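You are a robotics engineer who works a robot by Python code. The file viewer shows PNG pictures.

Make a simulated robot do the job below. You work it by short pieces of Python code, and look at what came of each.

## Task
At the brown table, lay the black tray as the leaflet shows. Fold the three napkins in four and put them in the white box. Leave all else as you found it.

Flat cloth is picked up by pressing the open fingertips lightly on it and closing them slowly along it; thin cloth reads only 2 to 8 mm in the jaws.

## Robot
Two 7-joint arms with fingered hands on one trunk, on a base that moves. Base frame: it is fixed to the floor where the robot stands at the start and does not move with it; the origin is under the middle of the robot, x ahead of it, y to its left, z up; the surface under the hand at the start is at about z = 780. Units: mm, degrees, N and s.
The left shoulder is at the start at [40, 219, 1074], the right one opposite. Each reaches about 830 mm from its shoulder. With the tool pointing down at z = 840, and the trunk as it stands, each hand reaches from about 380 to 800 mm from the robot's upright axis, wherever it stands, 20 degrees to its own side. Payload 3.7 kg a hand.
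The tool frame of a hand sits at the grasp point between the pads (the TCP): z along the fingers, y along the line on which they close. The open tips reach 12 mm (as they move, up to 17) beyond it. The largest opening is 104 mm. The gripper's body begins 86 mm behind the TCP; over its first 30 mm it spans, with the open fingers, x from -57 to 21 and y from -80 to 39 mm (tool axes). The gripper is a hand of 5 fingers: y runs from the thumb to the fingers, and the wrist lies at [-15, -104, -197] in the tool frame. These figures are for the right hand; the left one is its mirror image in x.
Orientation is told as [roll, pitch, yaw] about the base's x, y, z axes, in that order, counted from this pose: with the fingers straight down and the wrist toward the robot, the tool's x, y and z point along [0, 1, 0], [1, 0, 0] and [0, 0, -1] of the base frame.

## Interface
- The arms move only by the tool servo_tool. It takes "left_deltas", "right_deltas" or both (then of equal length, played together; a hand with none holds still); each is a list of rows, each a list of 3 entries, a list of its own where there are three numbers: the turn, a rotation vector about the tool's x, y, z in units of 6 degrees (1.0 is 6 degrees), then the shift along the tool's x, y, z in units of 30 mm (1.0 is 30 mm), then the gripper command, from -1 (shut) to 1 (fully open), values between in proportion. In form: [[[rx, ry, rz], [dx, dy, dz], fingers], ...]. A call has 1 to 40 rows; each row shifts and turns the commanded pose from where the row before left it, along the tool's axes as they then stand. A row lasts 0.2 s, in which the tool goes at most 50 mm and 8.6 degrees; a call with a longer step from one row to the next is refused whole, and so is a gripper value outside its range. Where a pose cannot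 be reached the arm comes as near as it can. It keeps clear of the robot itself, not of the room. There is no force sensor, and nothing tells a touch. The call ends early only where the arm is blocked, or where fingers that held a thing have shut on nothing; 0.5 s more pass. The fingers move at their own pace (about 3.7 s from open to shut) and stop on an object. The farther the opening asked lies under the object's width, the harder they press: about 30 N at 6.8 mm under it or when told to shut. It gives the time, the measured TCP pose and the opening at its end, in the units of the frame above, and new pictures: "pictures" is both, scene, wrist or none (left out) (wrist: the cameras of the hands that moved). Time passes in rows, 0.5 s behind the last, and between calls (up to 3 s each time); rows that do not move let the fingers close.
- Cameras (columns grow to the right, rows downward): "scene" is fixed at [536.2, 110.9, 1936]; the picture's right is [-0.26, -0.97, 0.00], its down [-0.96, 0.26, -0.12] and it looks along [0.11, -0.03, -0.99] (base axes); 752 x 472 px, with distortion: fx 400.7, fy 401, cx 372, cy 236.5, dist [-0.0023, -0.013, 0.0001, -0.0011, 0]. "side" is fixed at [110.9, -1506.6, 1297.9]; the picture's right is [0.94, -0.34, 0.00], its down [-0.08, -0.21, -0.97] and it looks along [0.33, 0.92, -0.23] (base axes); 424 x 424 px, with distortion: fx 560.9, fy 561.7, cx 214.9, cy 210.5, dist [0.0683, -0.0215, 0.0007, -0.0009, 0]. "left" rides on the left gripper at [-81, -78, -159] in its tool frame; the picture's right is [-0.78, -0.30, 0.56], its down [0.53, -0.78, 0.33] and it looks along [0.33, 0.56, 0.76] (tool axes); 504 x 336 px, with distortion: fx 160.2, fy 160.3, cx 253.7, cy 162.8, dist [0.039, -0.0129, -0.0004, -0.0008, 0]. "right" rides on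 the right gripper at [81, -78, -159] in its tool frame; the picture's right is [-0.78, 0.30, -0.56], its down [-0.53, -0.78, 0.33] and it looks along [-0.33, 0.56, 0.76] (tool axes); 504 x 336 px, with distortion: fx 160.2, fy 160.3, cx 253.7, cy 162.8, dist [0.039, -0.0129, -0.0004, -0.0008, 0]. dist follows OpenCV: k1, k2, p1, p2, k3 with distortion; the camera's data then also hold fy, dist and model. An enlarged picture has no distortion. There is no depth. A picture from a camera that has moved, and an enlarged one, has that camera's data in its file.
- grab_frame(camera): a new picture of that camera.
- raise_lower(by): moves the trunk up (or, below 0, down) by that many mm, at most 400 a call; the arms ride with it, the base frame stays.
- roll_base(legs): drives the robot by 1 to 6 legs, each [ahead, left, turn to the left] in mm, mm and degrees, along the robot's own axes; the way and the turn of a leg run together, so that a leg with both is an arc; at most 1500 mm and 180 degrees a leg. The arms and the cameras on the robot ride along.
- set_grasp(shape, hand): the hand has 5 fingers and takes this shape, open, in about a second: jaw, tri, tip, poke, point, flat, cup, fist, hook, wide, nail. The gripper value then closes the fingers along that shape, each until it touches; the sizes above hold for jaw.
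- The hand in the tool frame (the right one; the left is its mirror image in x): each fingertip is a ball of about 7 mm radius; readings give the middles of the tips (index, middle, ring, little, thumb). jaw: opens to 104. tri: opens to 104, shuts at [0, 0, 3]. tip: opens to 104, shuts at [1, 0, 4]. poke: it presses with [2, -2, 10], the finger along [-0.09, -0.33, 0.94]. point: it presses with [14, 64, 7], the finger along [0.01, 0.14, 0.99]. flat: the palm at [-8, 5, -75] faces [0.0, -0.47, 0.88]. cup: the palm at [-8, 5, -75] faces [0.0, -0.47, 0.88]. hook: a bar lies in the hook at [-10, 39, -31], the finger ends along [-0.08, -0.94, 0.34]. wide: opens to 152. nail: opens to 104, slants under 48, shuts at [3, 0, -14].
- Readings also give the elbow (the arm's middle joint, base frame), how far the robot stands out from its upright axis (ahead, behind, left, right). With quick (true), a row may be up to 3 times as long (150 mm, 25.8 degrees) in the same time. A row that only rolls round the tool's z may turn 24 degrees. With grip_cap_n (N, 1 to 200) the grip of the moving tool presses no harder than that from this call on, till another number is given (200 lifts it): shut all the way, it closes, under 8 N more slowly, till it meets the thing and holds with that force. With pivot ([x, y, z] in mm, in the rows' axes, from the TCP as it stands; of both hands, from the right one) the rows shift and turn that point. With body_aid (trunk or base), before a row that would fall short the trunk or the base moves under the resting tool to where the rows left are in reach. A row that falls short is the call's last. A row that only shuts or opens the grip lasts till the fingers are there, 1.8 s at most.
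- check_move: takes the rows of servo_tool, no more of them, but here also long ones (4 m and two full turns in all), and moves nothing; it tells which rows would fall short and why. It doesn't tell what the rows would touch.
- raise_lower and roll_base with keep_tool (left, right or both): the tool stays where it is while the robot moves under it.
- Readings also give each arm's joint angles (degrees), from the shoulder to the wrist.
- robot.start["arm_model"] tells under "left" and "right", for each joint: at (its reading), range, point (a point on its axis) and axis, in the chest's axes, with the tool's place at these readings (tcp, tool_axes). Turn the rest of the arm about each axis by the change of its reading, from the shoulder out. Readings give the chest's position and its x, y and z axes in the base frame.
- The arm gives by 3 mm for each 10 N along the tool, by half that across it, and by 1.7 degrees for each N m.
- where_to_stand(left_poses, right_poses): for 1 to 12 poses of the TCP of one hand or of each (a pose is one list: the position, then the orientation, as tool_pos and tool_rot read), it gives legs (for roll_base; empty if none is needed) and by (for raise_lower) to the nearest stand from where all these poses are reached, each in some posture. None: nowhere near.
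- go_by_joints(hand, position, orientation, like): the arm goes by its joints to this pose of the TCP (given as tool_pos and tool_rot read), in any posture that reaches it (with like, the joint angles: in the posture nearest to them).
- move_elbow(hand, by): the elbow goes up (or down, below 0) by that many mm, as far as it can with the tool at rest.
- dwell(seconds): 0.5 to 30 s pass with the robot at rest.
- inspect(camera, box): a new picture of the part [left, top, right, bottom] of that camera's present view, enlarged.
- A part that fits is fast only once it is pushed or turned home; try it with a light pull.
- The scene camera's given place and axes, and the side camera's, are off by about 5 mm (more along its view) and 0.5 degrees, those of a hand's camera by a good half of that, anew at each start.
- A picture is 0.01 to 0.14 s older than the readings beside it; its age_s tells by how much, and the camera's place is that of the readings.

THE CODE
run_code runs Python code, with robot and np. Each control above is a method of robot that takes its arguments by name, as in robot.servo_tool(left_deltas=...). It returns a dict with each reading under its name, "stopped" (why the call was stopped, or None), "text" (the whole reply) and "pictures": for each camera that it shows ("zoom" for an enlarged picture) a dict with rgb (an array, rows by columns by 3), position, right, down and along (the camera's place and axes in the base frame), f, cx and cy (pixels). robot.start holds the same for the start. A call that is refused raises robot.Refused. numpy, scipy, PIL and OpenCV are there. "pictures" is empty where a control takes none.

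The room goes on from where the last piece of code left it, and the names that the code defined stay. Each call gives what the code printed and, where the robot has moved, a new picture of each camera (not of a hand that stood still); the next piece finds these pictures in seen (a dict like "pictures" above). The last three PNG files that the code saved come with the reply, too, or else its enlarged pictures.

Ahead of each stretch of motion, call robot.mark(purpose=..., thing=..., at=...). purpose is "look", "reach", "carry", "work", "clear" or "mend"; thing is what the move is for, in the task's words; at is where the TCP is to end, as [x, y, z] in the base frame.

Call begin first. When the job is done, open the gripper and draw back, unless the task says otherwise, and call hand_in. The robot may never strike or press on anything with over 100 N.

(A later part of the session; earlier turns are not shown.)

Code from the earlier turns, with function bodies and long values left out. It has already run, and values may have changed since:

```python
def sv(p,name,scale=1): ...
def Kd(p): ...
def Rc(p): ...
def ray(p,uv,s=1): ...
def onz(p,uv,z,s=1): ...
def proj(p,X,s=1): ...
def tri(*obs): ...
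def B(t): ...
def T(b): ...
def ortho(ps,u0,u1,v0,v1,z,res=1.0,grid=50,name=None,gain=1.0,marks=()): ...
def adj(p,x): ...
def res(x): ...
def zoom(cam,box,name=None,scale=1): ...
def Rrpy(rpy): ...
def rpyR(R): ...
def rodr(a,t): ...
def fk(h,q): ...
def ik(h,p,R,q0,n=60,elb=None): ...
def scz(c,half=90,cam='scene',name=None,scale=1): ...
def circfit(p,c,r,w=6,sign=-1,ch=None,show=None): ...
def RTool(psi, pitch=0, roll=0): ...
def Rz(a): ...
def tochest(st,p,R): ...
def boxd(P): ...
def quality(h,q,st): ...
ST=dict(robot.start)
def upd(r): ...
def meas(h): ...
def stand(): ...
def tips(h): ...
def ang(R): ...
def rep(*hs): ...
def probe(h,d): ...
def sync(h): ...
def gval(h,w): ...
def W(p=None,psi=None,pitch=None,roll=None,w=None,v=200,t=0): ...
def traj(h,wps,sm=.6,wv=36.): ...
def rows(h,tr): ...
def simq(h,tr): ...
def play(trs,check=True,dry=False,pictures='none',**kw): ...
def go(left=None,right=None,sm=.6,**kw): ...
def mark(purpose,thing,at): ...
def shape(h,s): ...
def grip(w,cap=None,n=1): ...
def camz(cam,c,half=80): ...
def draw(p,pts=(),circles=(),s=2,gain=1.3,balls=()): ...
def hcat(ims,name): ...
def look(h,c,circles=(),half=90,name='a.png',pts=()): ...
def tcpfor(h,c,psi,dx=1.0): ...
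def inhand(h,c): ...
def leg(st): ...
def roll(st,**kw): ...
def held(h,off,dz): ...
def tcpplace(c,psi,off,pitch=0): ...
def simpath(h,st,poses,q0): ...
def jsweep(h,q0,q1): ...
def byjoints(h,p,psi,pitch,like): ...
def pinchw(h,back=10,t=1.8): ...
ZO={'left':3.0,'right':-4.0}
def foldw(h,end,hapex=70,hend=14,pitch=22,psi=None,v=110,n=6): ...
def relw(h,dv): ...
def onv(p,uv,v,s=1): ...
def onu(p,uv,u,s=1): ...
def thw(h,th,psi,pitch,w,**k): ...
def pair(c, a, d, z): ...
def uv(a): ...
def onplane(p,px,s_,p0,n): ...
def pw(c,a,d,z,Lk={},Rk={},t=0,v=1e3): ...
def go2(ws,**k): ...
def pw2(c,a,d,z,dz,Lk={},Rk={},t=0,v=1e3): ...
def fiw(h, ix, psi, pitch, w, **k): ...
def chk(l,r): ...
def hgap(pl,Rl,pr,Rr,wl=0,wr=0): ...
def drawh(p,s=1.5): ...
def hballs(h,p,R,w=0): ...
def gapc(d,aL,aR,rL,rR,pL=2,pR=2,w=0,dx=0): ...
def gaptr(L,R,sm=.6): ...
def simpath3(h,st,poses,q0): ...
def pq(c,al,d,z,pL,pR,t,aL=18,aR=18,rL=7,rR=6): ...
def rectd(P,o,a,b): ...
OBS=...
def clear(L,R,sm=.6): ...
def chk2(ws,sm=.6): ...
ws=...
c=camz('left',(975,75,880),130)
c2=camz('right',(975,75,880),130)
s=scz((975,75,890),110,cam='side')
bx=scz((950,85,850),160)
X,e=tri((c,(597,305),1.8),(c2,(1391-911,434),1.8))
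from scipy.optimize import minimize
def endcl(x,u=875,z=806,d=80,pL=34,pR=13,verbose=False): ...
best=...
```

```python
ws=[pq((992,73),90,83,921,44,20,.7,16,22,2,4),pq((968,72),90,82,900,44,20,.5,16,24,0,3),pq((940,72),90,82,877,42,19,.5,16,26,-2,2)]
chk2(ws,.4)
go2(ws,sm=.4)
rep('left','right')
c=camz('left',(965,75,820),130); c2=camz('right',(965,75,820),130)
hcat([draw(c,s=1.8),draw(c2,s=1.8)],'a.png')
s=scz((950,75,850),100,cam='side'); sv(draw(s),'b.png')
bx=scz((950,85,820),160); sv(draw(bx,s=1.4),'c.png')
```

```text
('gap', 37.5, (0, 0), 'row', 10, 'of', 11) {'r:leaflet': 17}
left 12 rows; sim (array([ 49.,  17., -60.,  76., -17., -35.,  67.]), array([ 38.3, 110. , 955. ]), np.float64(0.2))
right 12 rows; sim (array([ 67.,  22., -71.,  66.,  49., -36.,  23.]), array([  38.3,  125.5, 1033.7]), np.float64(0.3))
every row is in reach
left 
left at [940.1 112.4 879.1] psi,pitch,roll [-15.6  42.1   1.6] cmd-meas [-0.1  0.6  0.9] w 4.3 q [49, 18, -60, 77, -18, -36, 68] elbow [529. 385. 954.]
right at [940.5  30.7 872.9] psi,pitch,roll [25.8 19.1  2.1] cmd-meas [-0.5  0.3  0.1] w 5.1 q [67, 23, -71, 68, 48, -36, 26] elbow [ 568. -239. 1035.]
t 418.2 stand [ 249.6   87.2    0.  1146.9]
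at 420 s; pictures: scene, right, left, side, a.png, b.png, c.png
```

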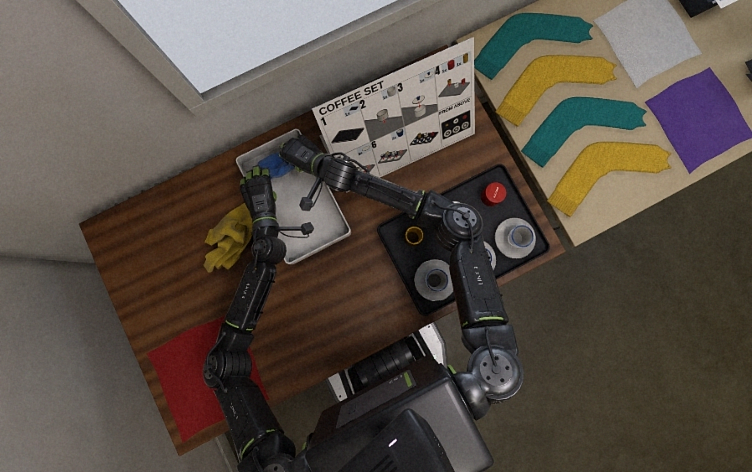

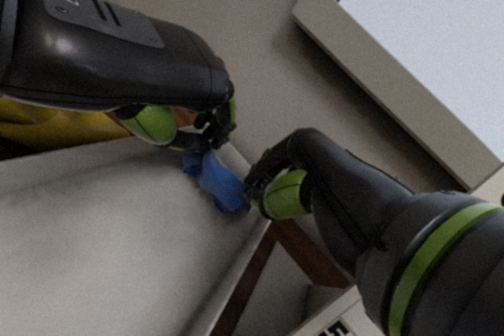

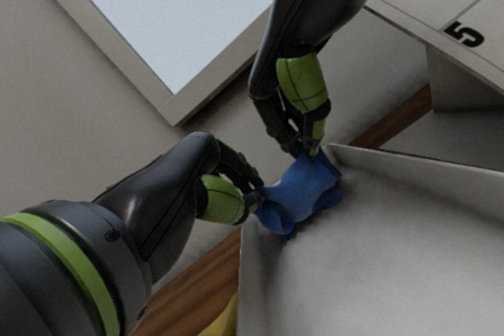

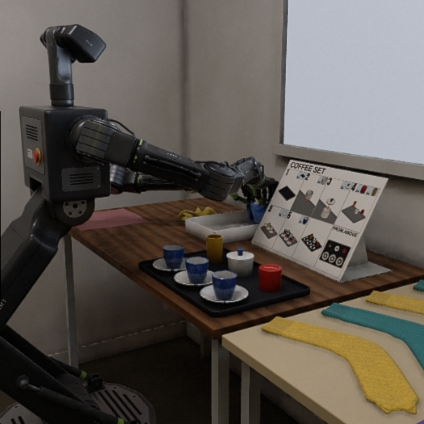

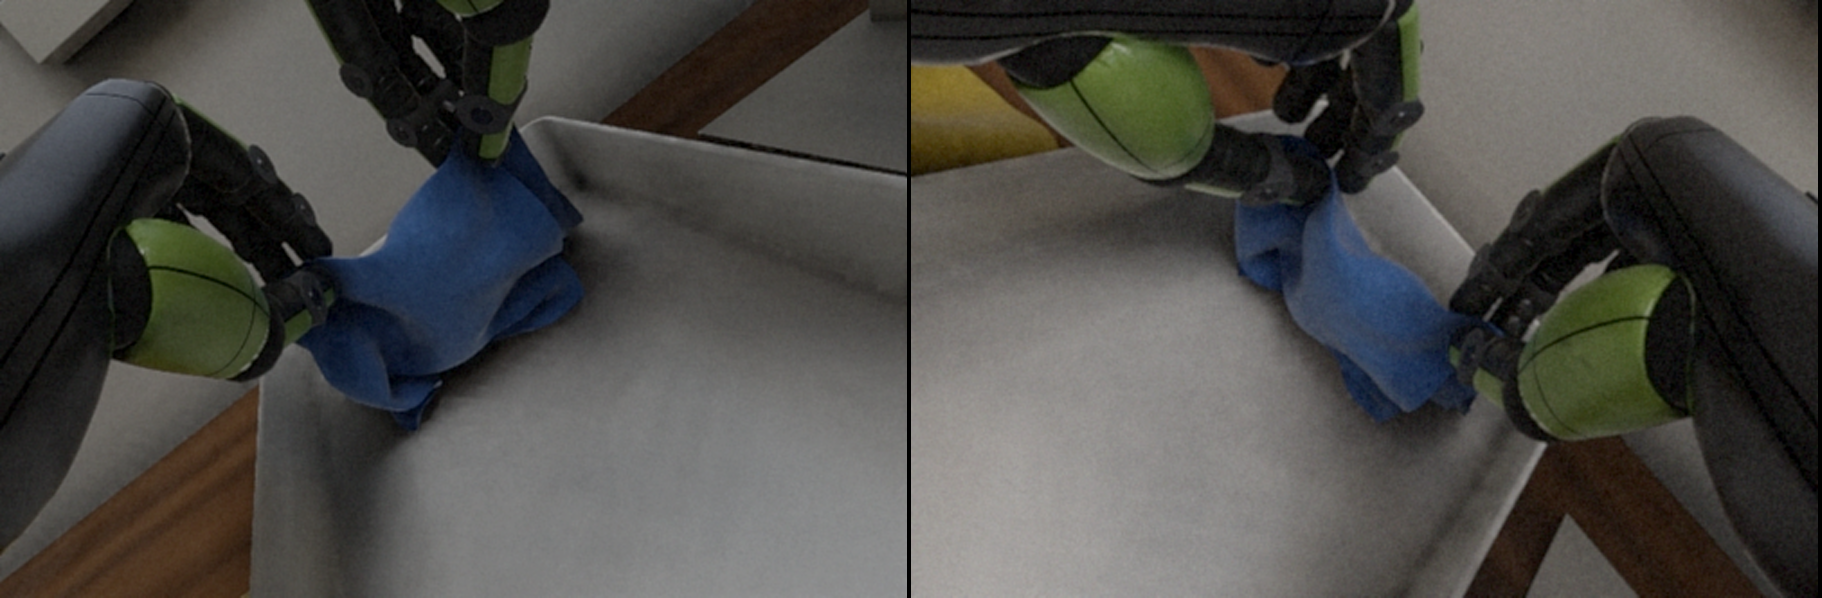

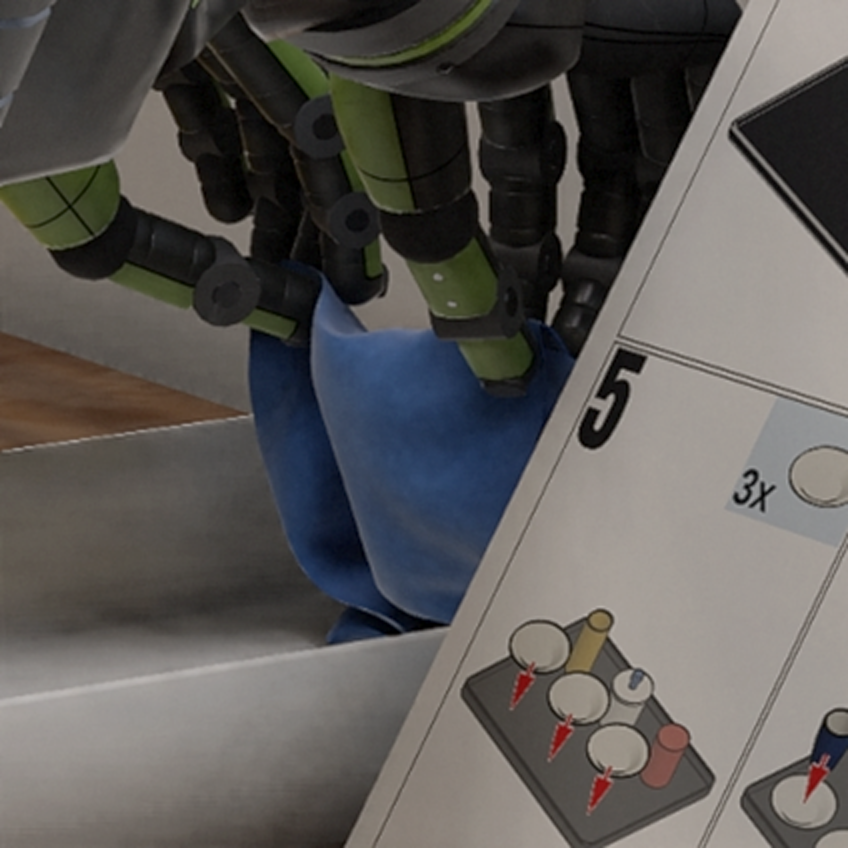

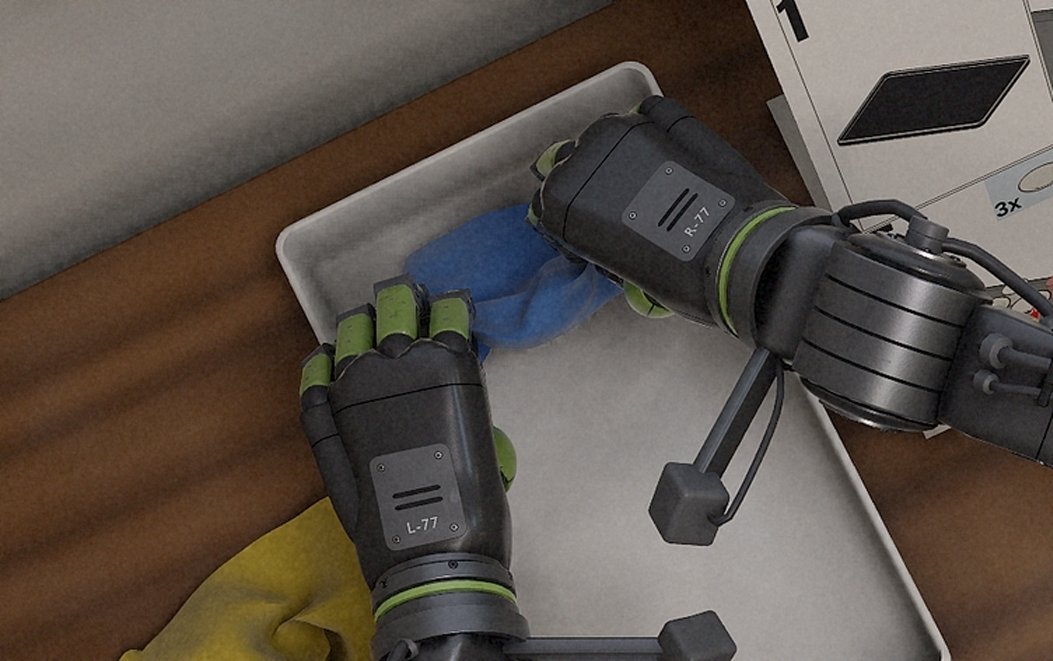

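```python
A=dict(aL=27,aR=27,rL=5,rR=5)
ws1=[pq((935,73),90,83,950,36,14,.7,18,24,2,4),pq((860,74),90,83,990,24,6,.7,22,26,4,5),pq((680,75),90,83,985,6,-6,1.2,**A),pq((640,75),90,83,920,2,-10,.7,**A)]
ws2=[pq((720,74),90,83,900,2,-10,.9,**A),pq((775,73),90,82,868,3,-9,.7,**A),pq((818,73),90,81,836,5,-7,.6,**A),pq((870,73),90,80,822,8,-4,.7,**A)]
ws3=[pq((950,73),90,80,814,20,8,1.2,27,28,2,2)]
chk2(ws1+ws2+ws3,.5)
for h,i in (('left',0),('right',1)):
    for o in simpath3(h,stand(),[(*w[i]['p'],w[i]['psi'],w[i]['pitch'],w[i]['roll']) for w in ws1+ws2+ws3],ST[h+'_joint angles']): print(h[0],o)
```

```text
('gap', 2.1, (0, 0), 'row', 19, 'of', 40) {'l:boxL': 14, 'r:leaflet': 13, 'r:boxR': 12, 'r:boxF': 44}
left 40 rows; sim (array([ 64.,  15., -75.,  53.,  49., -25.,  21.]), array([ 14.5, 112.1, 959.8]), np.float64(0.3))
right 40 rows; sim (array([ 68.,  11., -73.,  42.,  67., -37.,   1.]), array([  21.9,  114.5, 1036.2]), np.float64(0.3))
every row is in reach
left 
l ([63, 24, -66, 82, 12, -40, 56], [47, 131], [557, 415, 1019], 0.0)
l ([71, 31, -68, 98, 36, -55, 49], [46, 147], [558, 451, 1065], 0.0)
l ([74, 37, -67, 126, 53, -80, 58], [18, 157], [546, 479, 1083], 0.0)
l ([67, 37, -73, 131, 45, -81, 63], [13, 156], [534, 481, 1051], 0.3)
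l ([67, 35, -74, 114, 48, -71, 52], [30, 152], [541, 469, 1049], 0.3)
l ([66, 31, -75, 100, 47, -62, 44], [44, 145], [548, 452, 1039], 0.2)
l ([64, 28, -76, 88, 47, -53, 39], [51, 139], [552, 434, 1027], 0.2)
l ([65, 23, -75, 74, 50, -45, 30], [46, 130], [562, 409, 1025], 0.2)
l ([64, 15, -75, 53, 49, -26, 21], [38, 116], [571, 367, 1018], 0.0)
r ([75, 22, -70, 68, 58, -48, 24], [45, 138], [581, -236, 1078], 0.3)
r ([80, 28, -70, 84, 63, -64, 30], [51, 148], [574, -266, 1102], 0.0)
r ([80, 37, -71, 118, 67, -83, 53], [26, 162], [551, -307, 1107], 0.0)
r ([73, 37, -76, 124, 61, -82, 58], [20, 162], [542, -311, 1076], 0.2)
r ([73, 34, -76, 106, 62, -75, 46], [38, 155], [552, -293, 1071], 0.3)
r ([71, 29, -77, 91, 62, -68, 37], [47, 148], [560, -273, 1059], 0.2)
r ([69, 25, -78, 79, 61, -61, 30], [48, 140], [566, -251, 1047], 0.2)
r ([69, 19, -77, 64, 64, -54, 19], [42, 130], [576, -220, 1043], 0.3)
r ([68, 11, -73, 42, 68, -37, 1], [34, 115], [584, -173, 1037], 0.0)
at 420 s; pictures: scene, side
```

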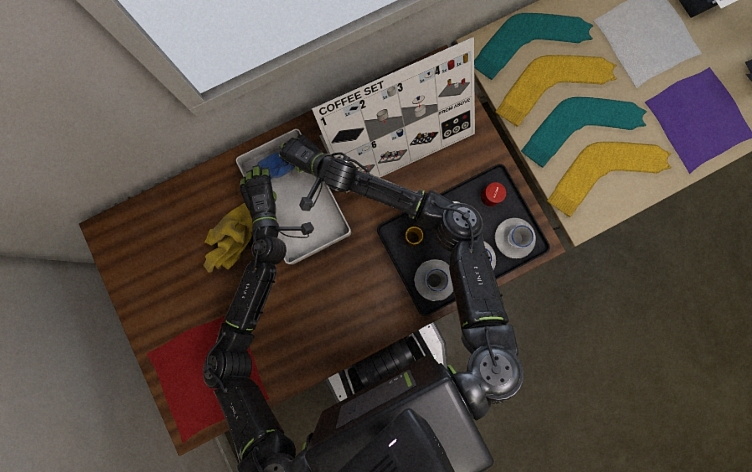

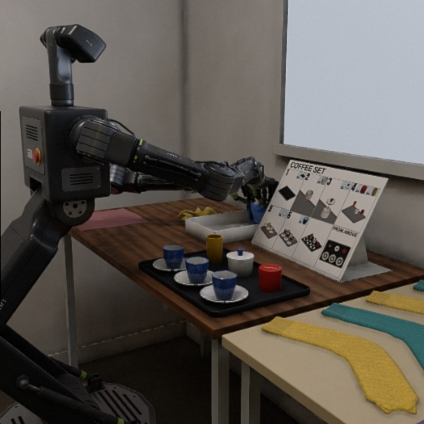

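```python
for cfg in [(22,24,5,5,10,-10),(27,27,5,5,10,-10),(27,27,8,8,8,-10),(25,25,4,4,14,-8),(30,30,9,9,0,-5),(33,33,8,8,2,0),(30,30,10,10,0,0),(25,25,3,3,22,2),(28,28,3,3,20,5)]: print(cfg,gapc(81,*cfg))
```

```text
(22, 24, 5, 5, 10, -10) (np.float64(24.7), (0, 0))
(27, 27, 5, 5, 10, -10) (np.float64(23.5), (13, 15))
(27, 27, 8, 8, 8, -10) (np.float64(26.5), (13, 15))
(25, 25, 4, 4, 14, -8) (np.float64(26.0), (13, 15))
(30, 30, 9, 9, 0, -5) (np.float64(20.4), (0, 0))
(33, 33, 8, 8, 2, 0) (np.float64(20.6), (13, 13))
(30, 30, 10, 10, 0, 0) (np.float64(24.4), (13, 13))
(25, 25, 3, 3, 22, 2) (np.float64(30.1), (13, 15))
(28, 28, 3, 3, 20, 5) (np.float64(27.7), (13, 13))
at 420 s; pictures: none, as the robot has not moved
```

```python
A=dict(aL=24,aR=25,rL=5,rR=5)
ws1=[pq((935,73),90,83,950,36,14,.7,18,24,2,4),pq((860,74),90,83,992,26,5,.7,22,25,4,5),pq((680,75),90,83,988,12,-8,1.2,**A),pq((638,75),90,83,925,9,-11,.7,**A)]
chk2(ws1,.6)
mark('mend','blue napkin',(638,75,925))
go2(ws1,sm=.6)
upd(robot.dwell(seconds=.5))
rep('left','right')
c=camz('left',(640,75,850),130); c2=camz('right',(640,75,850),130)
hcat([draw(c,s=1.8),draw(c2,s=1.8)],'a.png')
s=scz((650,75,850),100,cam='side'); sv(draw(s),'b.png')
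```

```text
('gap', 23.5, (0, 0), 'row', 19, 'of', 20) {'r:leaflet': 25}
left 20 rows; sim (array([ 63.,  38., -73., 136.,  35., -82.,  68.]), array([  7.9, 112. , 959.7]), np.float64(0.2))
right 20 rows; sim (array([ 74.,  37., -75., 124.,  62., -84.,  61.]), array([  20.3,  134.1, 1037.6]), np.float64(0.2))
every row is in reach
left 
left at [637.9 116.5 927.5] psi,pitch,roll [-23.9   8.8  -4.8] cmd-meas [ 0.1 -0.   0.5] w 4.3 q [64, 38, -74, 137, 34, -83, 69] elbow [ 528.  485. 1038.]
right at [638.2  33.2 921.2] psi,pitch,roll [ 25.  -11.1   4.8] cmd-meas [-0.2  0.3 -0.2] w 5.1 q [74, 37, -75, 124, 62, -85, 61] elbow [ 547. -308. 1078.]
t 425.0 stand [ 249.6   87.2    0.  1147.1]
at 425 s; pictures: scene, right, left, side, a.png, b.png
```

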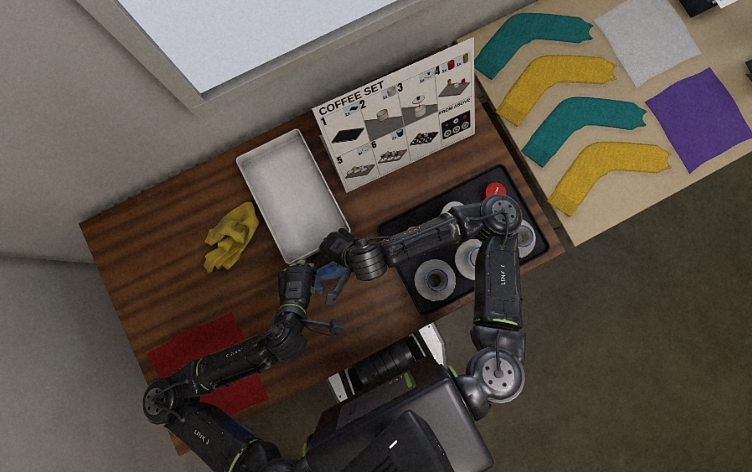

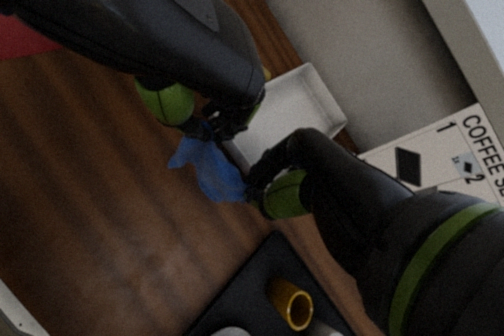

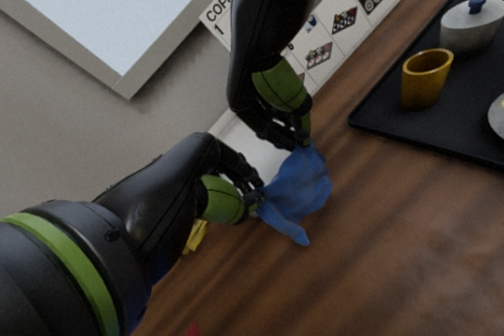

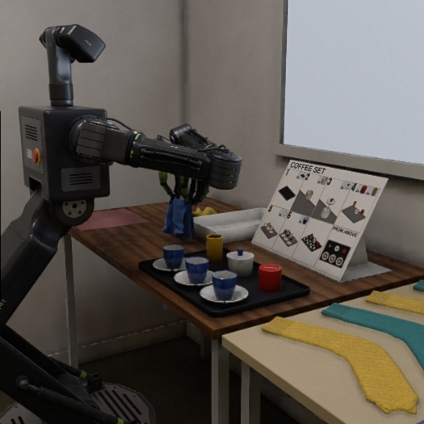

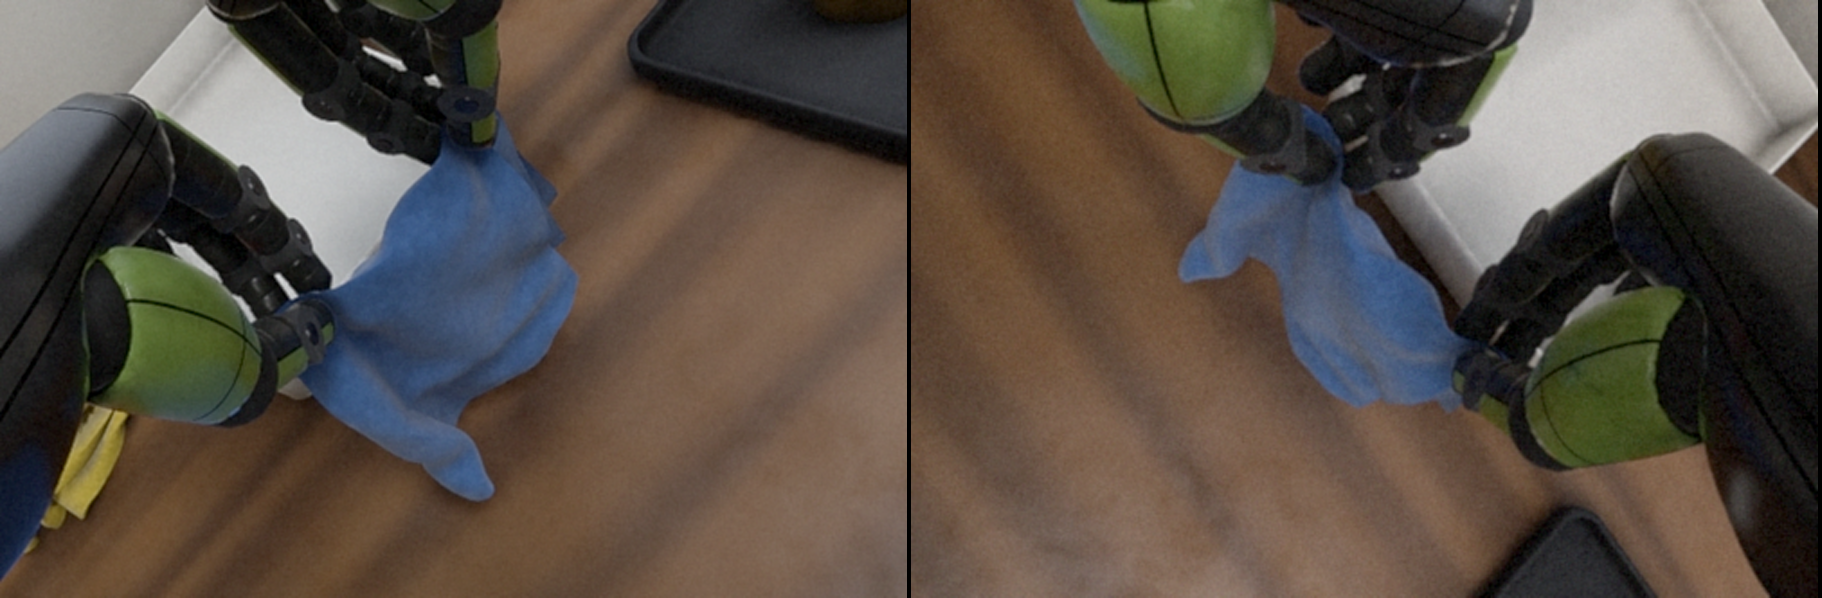

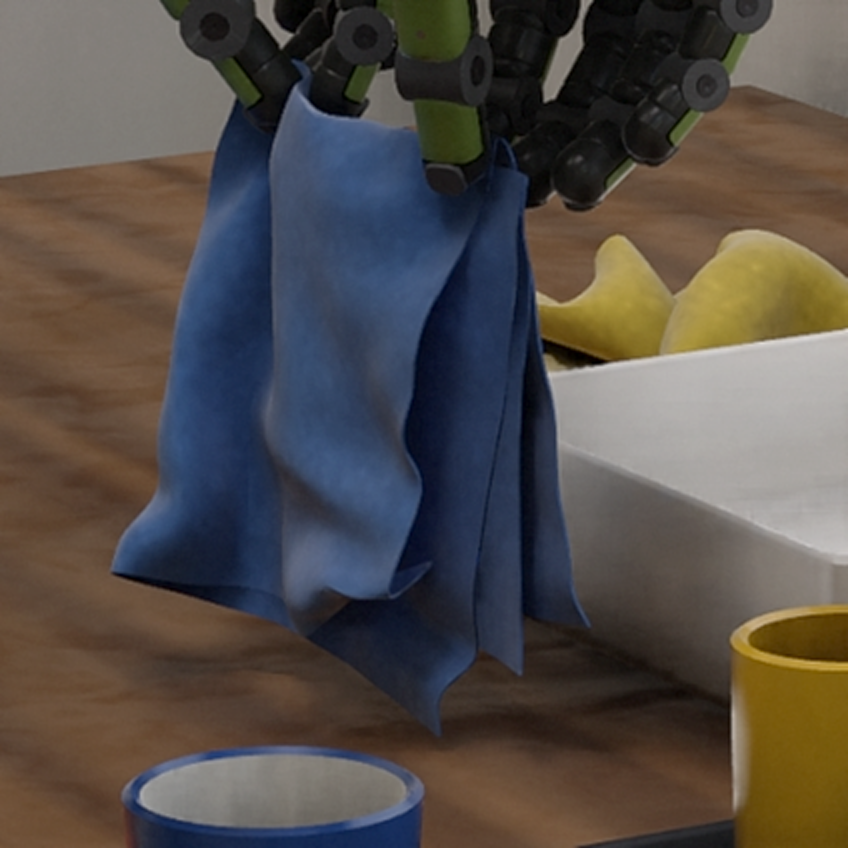

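```python
ws2=[pq((720,74),90,83,902,9,-11,1.0,**A),pq((775,73),90,82,868,9,-11,.8,**A),pq((818,73),90,81,838,10,-10,.6,**A),pq((875,73),90,80,822,12,-8,.8,**A)]
chk2(ws2,.5)
mark('carry','blue napkin',(950,73,812))
go2(ws2,sm=.5)
rep('left','right')
c=camz('left',(810,75,795),130); c2=camz('right',(810,75,795),130)
hcat([draw(c,s=1.8),draw(c2,s=1.8)],'a.png')
s=scz((810,75,820),110,cam='side'); sv(draw(s),'b.png')
bx=scz((830,75,800),160); sv(draw(bx,s=1.4),'c.png')
```

```text
('gap', 23.2, (0, 0), 'row', 8, 'of', 19) {'l:boxL': 14, 'r:leaflet': 39, 'r:boxR': 11}
left 19 rows; sim (array([ 64.,  24., -77.,  76.,  42., -42.,  39.]), array([   8.5,  131.3, 1020.5]), np.float64(0.2))
right 19 rows; sim (array([ 70.,  16., -76.,  57.,  66., -58.,  18.]), array([  20.9,  124.3, 1048. ]), np.float64(0.2))
every row is in reach
left 
left at [875.  112.7 824.5] psi,pitch,roll [-24.1  12.   -5.1] cmd-meas [0.  0.3 0.5] w 4.3 q [63, 24, -75, 78, 41, -43, 39] elbow [ 558.  418. 1017.]
right at [875.8  33.1 817.8] psi,pitch,roll [25.1 -8.2  5.1] cmd-meas [-0.8 -0.1  0.2] w 5.1 q [71, 16, -76, 59, 66, -58, 19] elbow [ 584. -205. 1049.]
t 429.3 stand [ 249.6   87.2    0.  1147.1]
at 429 s; pictures: scene, right, left, side, a.png, b.png, c.png
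```

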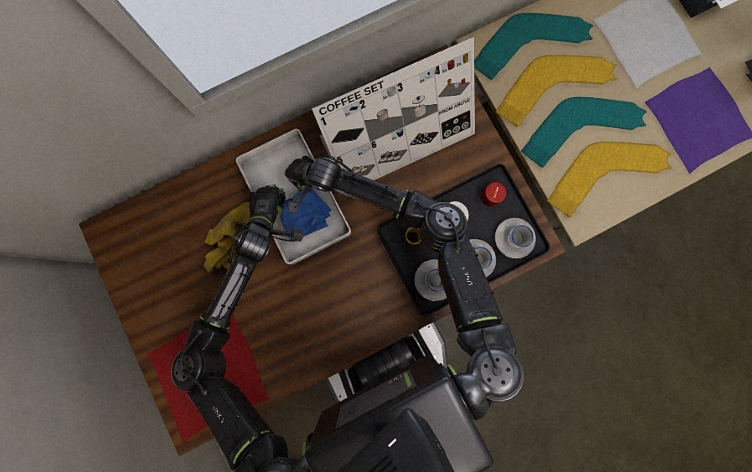

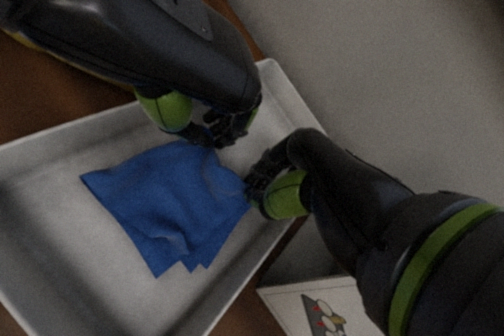

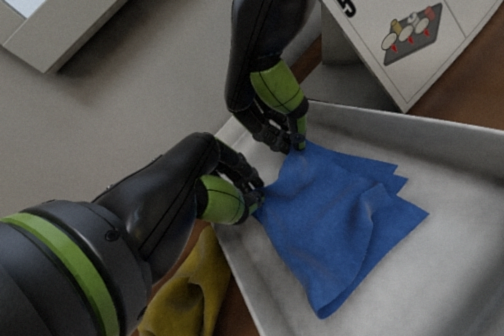

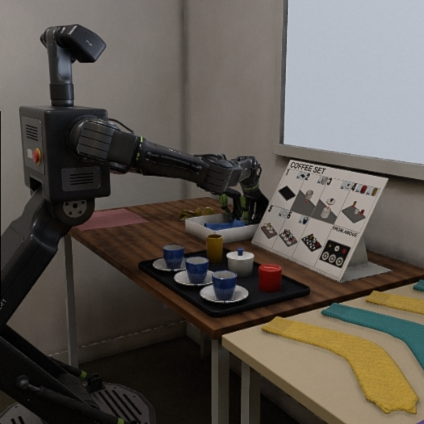

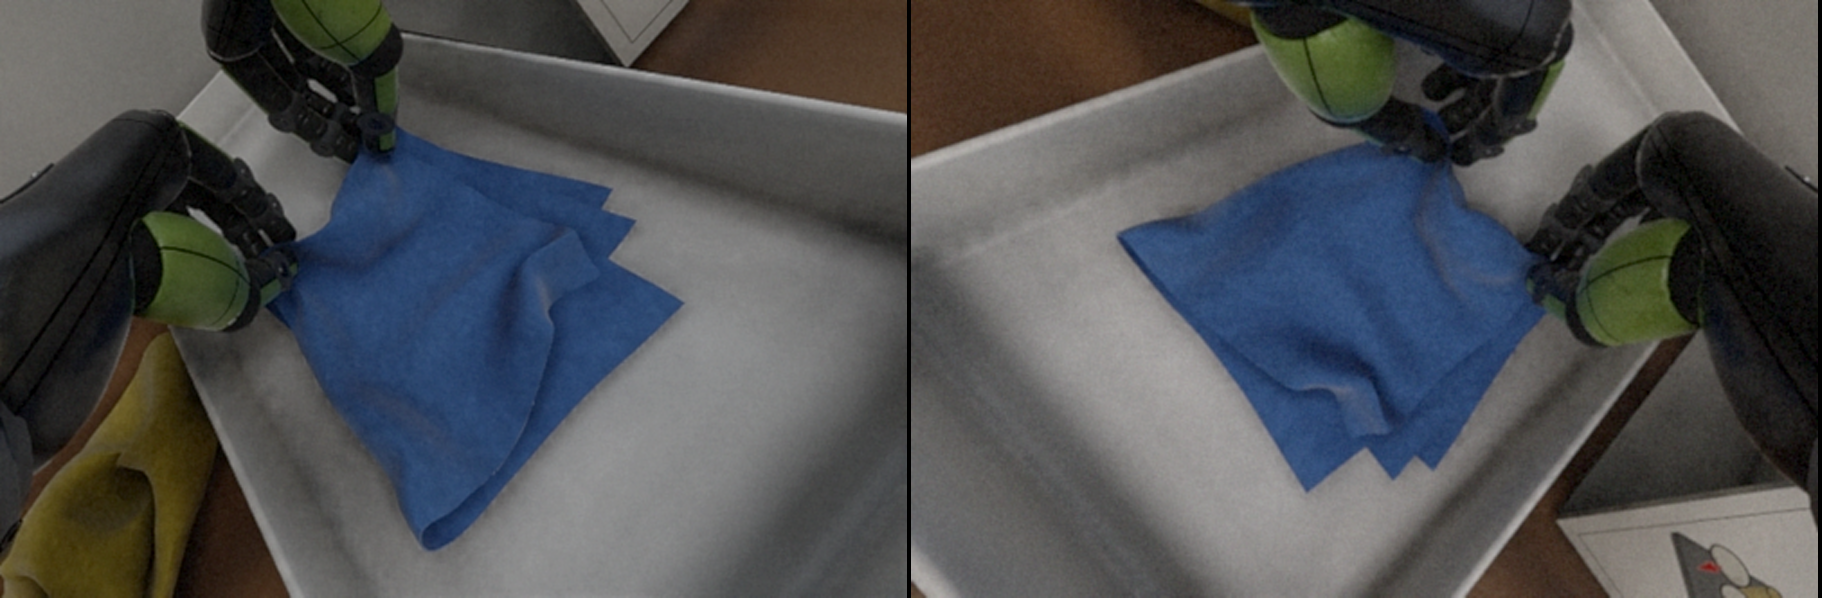

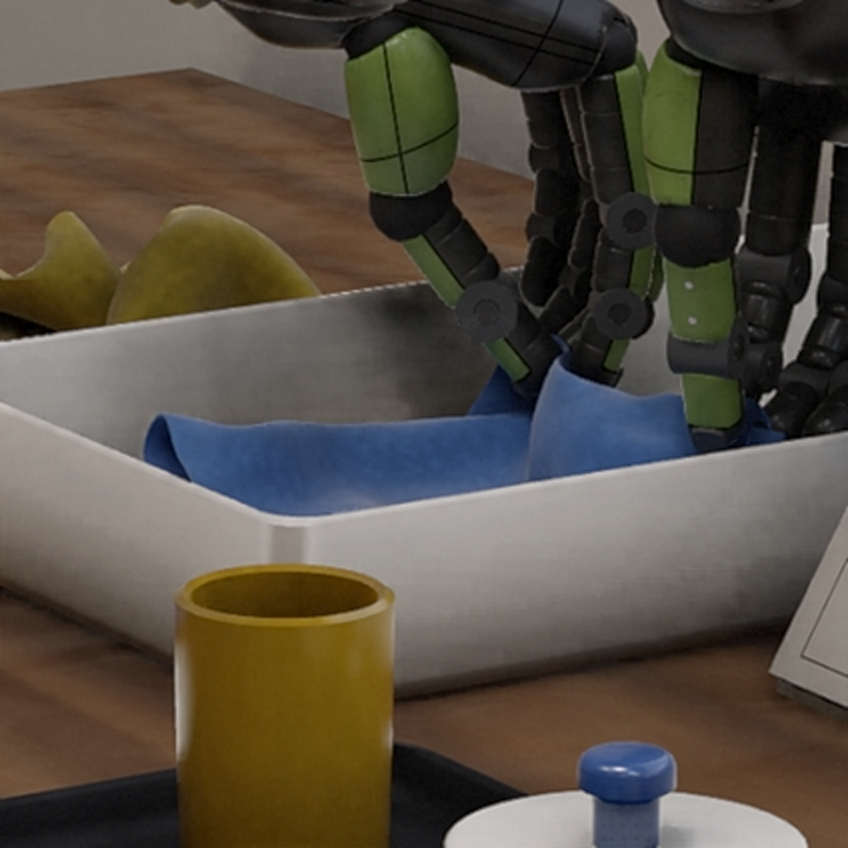

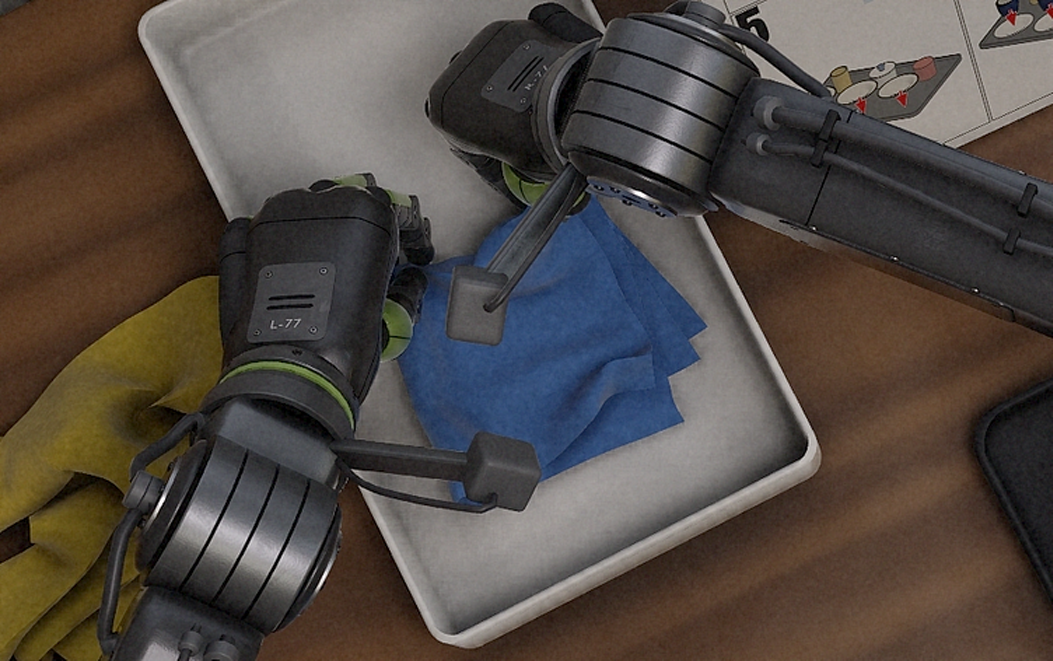

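```python
ws3=[pq((955,73),90,81,806,26,6,1.2,24,27,1,2)]
l,r=ws3[0][0]['p'],ws3[0][1]['p']
Lw=[ws3[0][0],W(l+[4,0,0],w=22,t=1.0),W(l+[22,-2,8],pitch=30,t=.5),W(l+[26,0,55],t=.7),W((880,250,930),psi=-20,pitch=20,roll=0,w=30,t=1.3)]
Rw=[ws3[0][1],W(r+[4,0,0],w=22,t=1.0),W(r+[22,2,8],pitch=11,t=.5),W(r+[24,4,55],t=.7),W((760,20,950),psi=20,pitch=5,roll=0,w=30,t=1.3)]
print(gaptr(Lw,Rw,.4),clear(Lw,Rw,.4)); go(left=Lw,right=Rw,dry=True)
```

```text
('gap', 23.0, (13, 15), 'row', 16, 'of', 26) {'l:boxL': 12, 'l:boxF': 31, 'r:leaflet': 9, 'r:boxR': 11, 'r:boxF': 20}
left 27 rows; sim (array([ 68.,  45., -71.,  94.,  44., -44.,  38.]), array([ 35.6, 109.8, 998.2]), np.float64(0.2))
right 27 rows; sim (array([ 76.,  36., -75., 112.,  48., -75.,  55.]), array([  26.6,  105.5, 1039.9]), np.float64(0.3))
every row is in reach
left
at 429 s; pictures: scene, side
```

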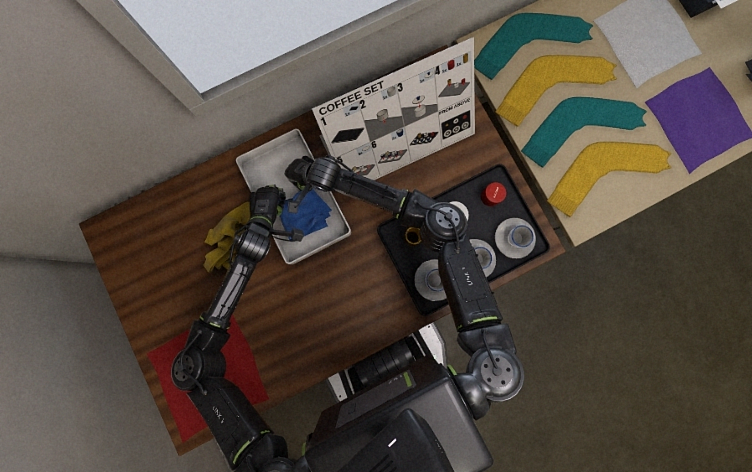

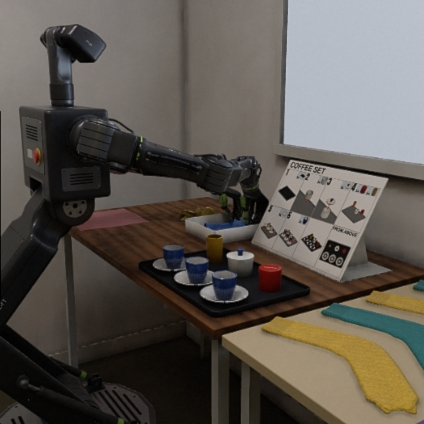

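```python
o,a_,b_=[np.array(x,float) for x in OBS['leaflet']]
pts=[o+a_*t for t in np.linspace(0,1,8)]+[o+a_+b_*t for t in (.2,.4)]+[np.array([u,v,835.]) for u in (707,1044) for v in (-22,172)]
s=scz((880,-40,900),190,cam='side'); bx=scz((880,0,850),220)
hcat([draw(s,pts,s=2),draw(bx,pts,s=1.3)],'a.png')
ws3=[pq((948,73),90,81,807,33,13,1.2,20,22,1,2)]
l,r=ws3[0][0]['p'],ws3[0][1]['p']
Lw=[ws3[0][0],W(l+[4,0,0],w=22,t=1.0),W(l+[22,-2,9],pitch=36,t=.5),W(l+[25,0,55],t=.7),W((880,250,930),psi=-20,pitch=20,roll=0,w=30,t=1.3)]
Rw=[ws3[0][1],W(r+[4,0,0],w=22,t=1.0),W(r+[22,2,8],pitch=17,t=.5),W(r+[22,4,55],t=.7),W((760,20,950),psi=20,pitch=5,roll=0,w=30,t=1.3)]
print(gaptr(Lw,Rw,.4),clear(Lw,Rw,.4))
```

```text
('gap', 24.8, (0, 0), 'row', 16, 'of', 26) {'l:boxL': 10, 'l:boxF': 41, 'r:leaflet': 12, 'r:boxR': 9, 'r:boxF': 33}
at 429 s; pictures: a.png
```

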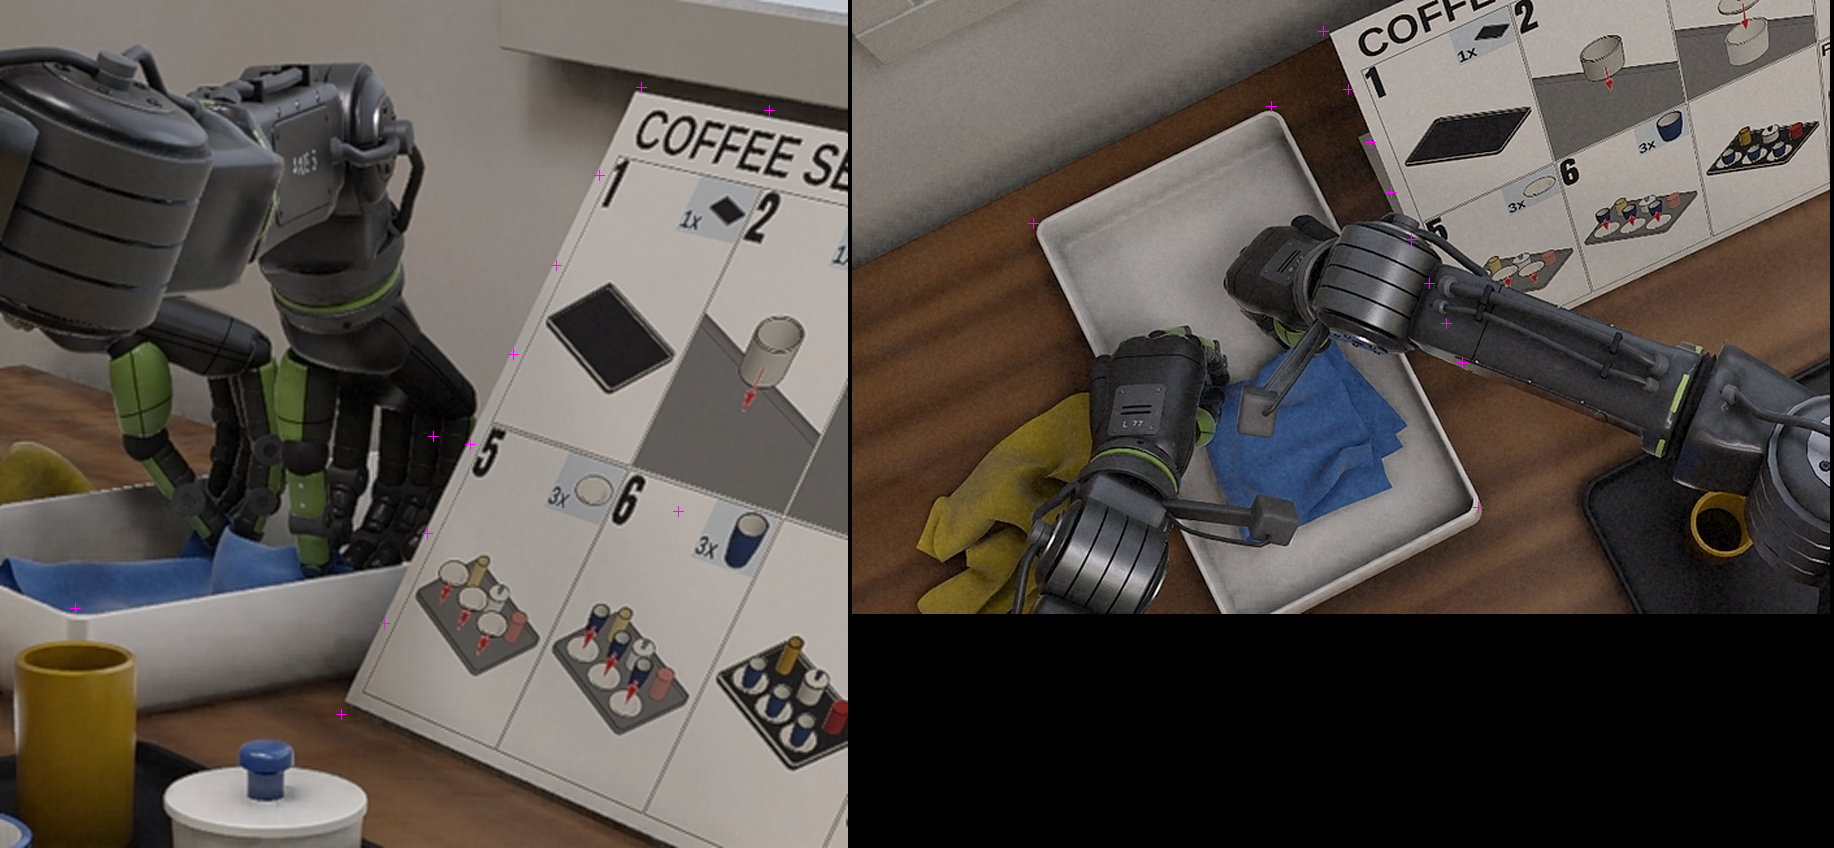

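```python
def trace(h,w,k,sm=.4):
    o=[]
    for x in traj(h,w,sm):
        P,r=hballs(h,x[:3]-[0,0,ZO[h]],RTool(*x[3:6]),(x[6]+1)*52); d=rectd(P,*OBS[k])-r; o.append((int(d.min()),int(d.argmin())))
    return o
print(trace('right',Rw,'leaflet'))
ws3=[pq((945,74),90,81,807,33,13,1.2,20,17,1,0)]
l,r=ws3[0][0]['p'],ws3[0][1]['p']
Lw=[ws3[0][0],W(l+[4,0,0],w=22,t=1.0),W(l+[20,-2,9],pitch=36,t=.5),W(l+[22,4,55],t=.7),W((880,250,930),psi=-20,pitch=20,roll=0,w=30,t=1.3)]
Rw=[ws3[0][1],W(r+[4,0,0],w=22,t=1.0),W(r+[20,3,8],pitch=15,t=.5),W(r+[18,10,55],t=.7),W((880,60,930),psi=15,t=.7),W((760,30,950),psi=20,pitch=5,roll=0,w=30,t=.8)]
print(trace('right',Rw,'leaflet'))
print(gaptr(Lw,Rw,.4),clear(Lw,Rw,.4))
```

```text
[(37, 64), (34, 64), (31, 64), (27, 64), (23, 65), (19, 65), (17, 65), (16, 65), (16, 66), (15, 66), (15, 66), (15, 66), (13, 66), (12, 66), (12, 66), (15, 66), (17, 65), (21, 65), (29, 63), (38, 62), (47, 47), (53, 39), (68, 39), (92, 39), (112, 39), (120, 43)]
[(37, 64), (35, 64), (33, 64), (31, 64), (30, 64), (29, 65), (28, 65), (27, 65), (27, 65), (27, 65), (27, 65), (27, 65), (27, 65), (27, 65), (29, 65), (31, 65), (35, 65), (40, 64), (48, 63), (60, 61), (71, 47), (78, 42), (83, 39), (92, 39), (106, 39), (119, 39), (124, 39)]
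('gap', 19.8, (0, 0), 'row', 18, 'of', 27) {'l:boxL': 9, 'r:leaflet': 27, 'r:boxR': 9, 'r:boxF': 40}
at 429 s; pictures: none, as the robot has not moved
```

```python
go(left=Lw[:1],right=Rw[:1],sm=.4)
rep('left','right')
mark('clear','blue napkin',(760,30,950))
go(left=Lw[1:],right=Rw[1:],sm=.4)
rep('left','right')
bx=scz((880,75,800),200); ortho(bx,690,1060,-40,200,788,.4,grid=20,name='a.png',gain=1.3)
c=camz('left',(890,75,795),120); c2=camz('right',(890,75,795),120)
hcat([draw(c,s=1.8),draw(c2,s=1.8)],'b.png')
s=scz((880,75,820),110,cam='side'); sv(draw(s),'c.png')
```

```text
left at [945.  114.5 809.7] psi,pitch,roll [-19.9  33.   -1.2] cmd-meas [-0.   0.   0.3] w 4.3 q [50, 16, -62, 65, 0, -24, 55] elbow [535. 376. 957.]
right at [945.3  33.9 802.8] psi,pitch,roll [17.  12.7 -0. ] cmd-meas [-0.3 -0.4  0.2] w 5.1 q [65, 15, -76, 57, 37, -39, 39] elbow [ 575. -196. 1021.]
t 431.9 stand [ 249.6   87.2    0.  1147.2]
left at [880.3 250.8 929.6] psi,pitch,roll [-19.9  19.9  -0.1] cmd-meas [-0.3 -0.8  0.4] w 29.2 q [70, 46, -74, 95, 43, -44, 40] elbow [ 512.  520. 1072.]
right at [759.8  30.  949.8] psi,pitch,roll [20.1  5.   0.2] cmd-meas [ 0.2 -0.   0.2] w 29.2 q [75, 35, -73, 112, 47, -77, 55] elbow [ 553. -298. 1081.]
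t 437.2 stand [ 249.6   87.2    0.  1146.3]
at 437 s; pictures: scene, right, left, side, a.png, b.png, c.png
```

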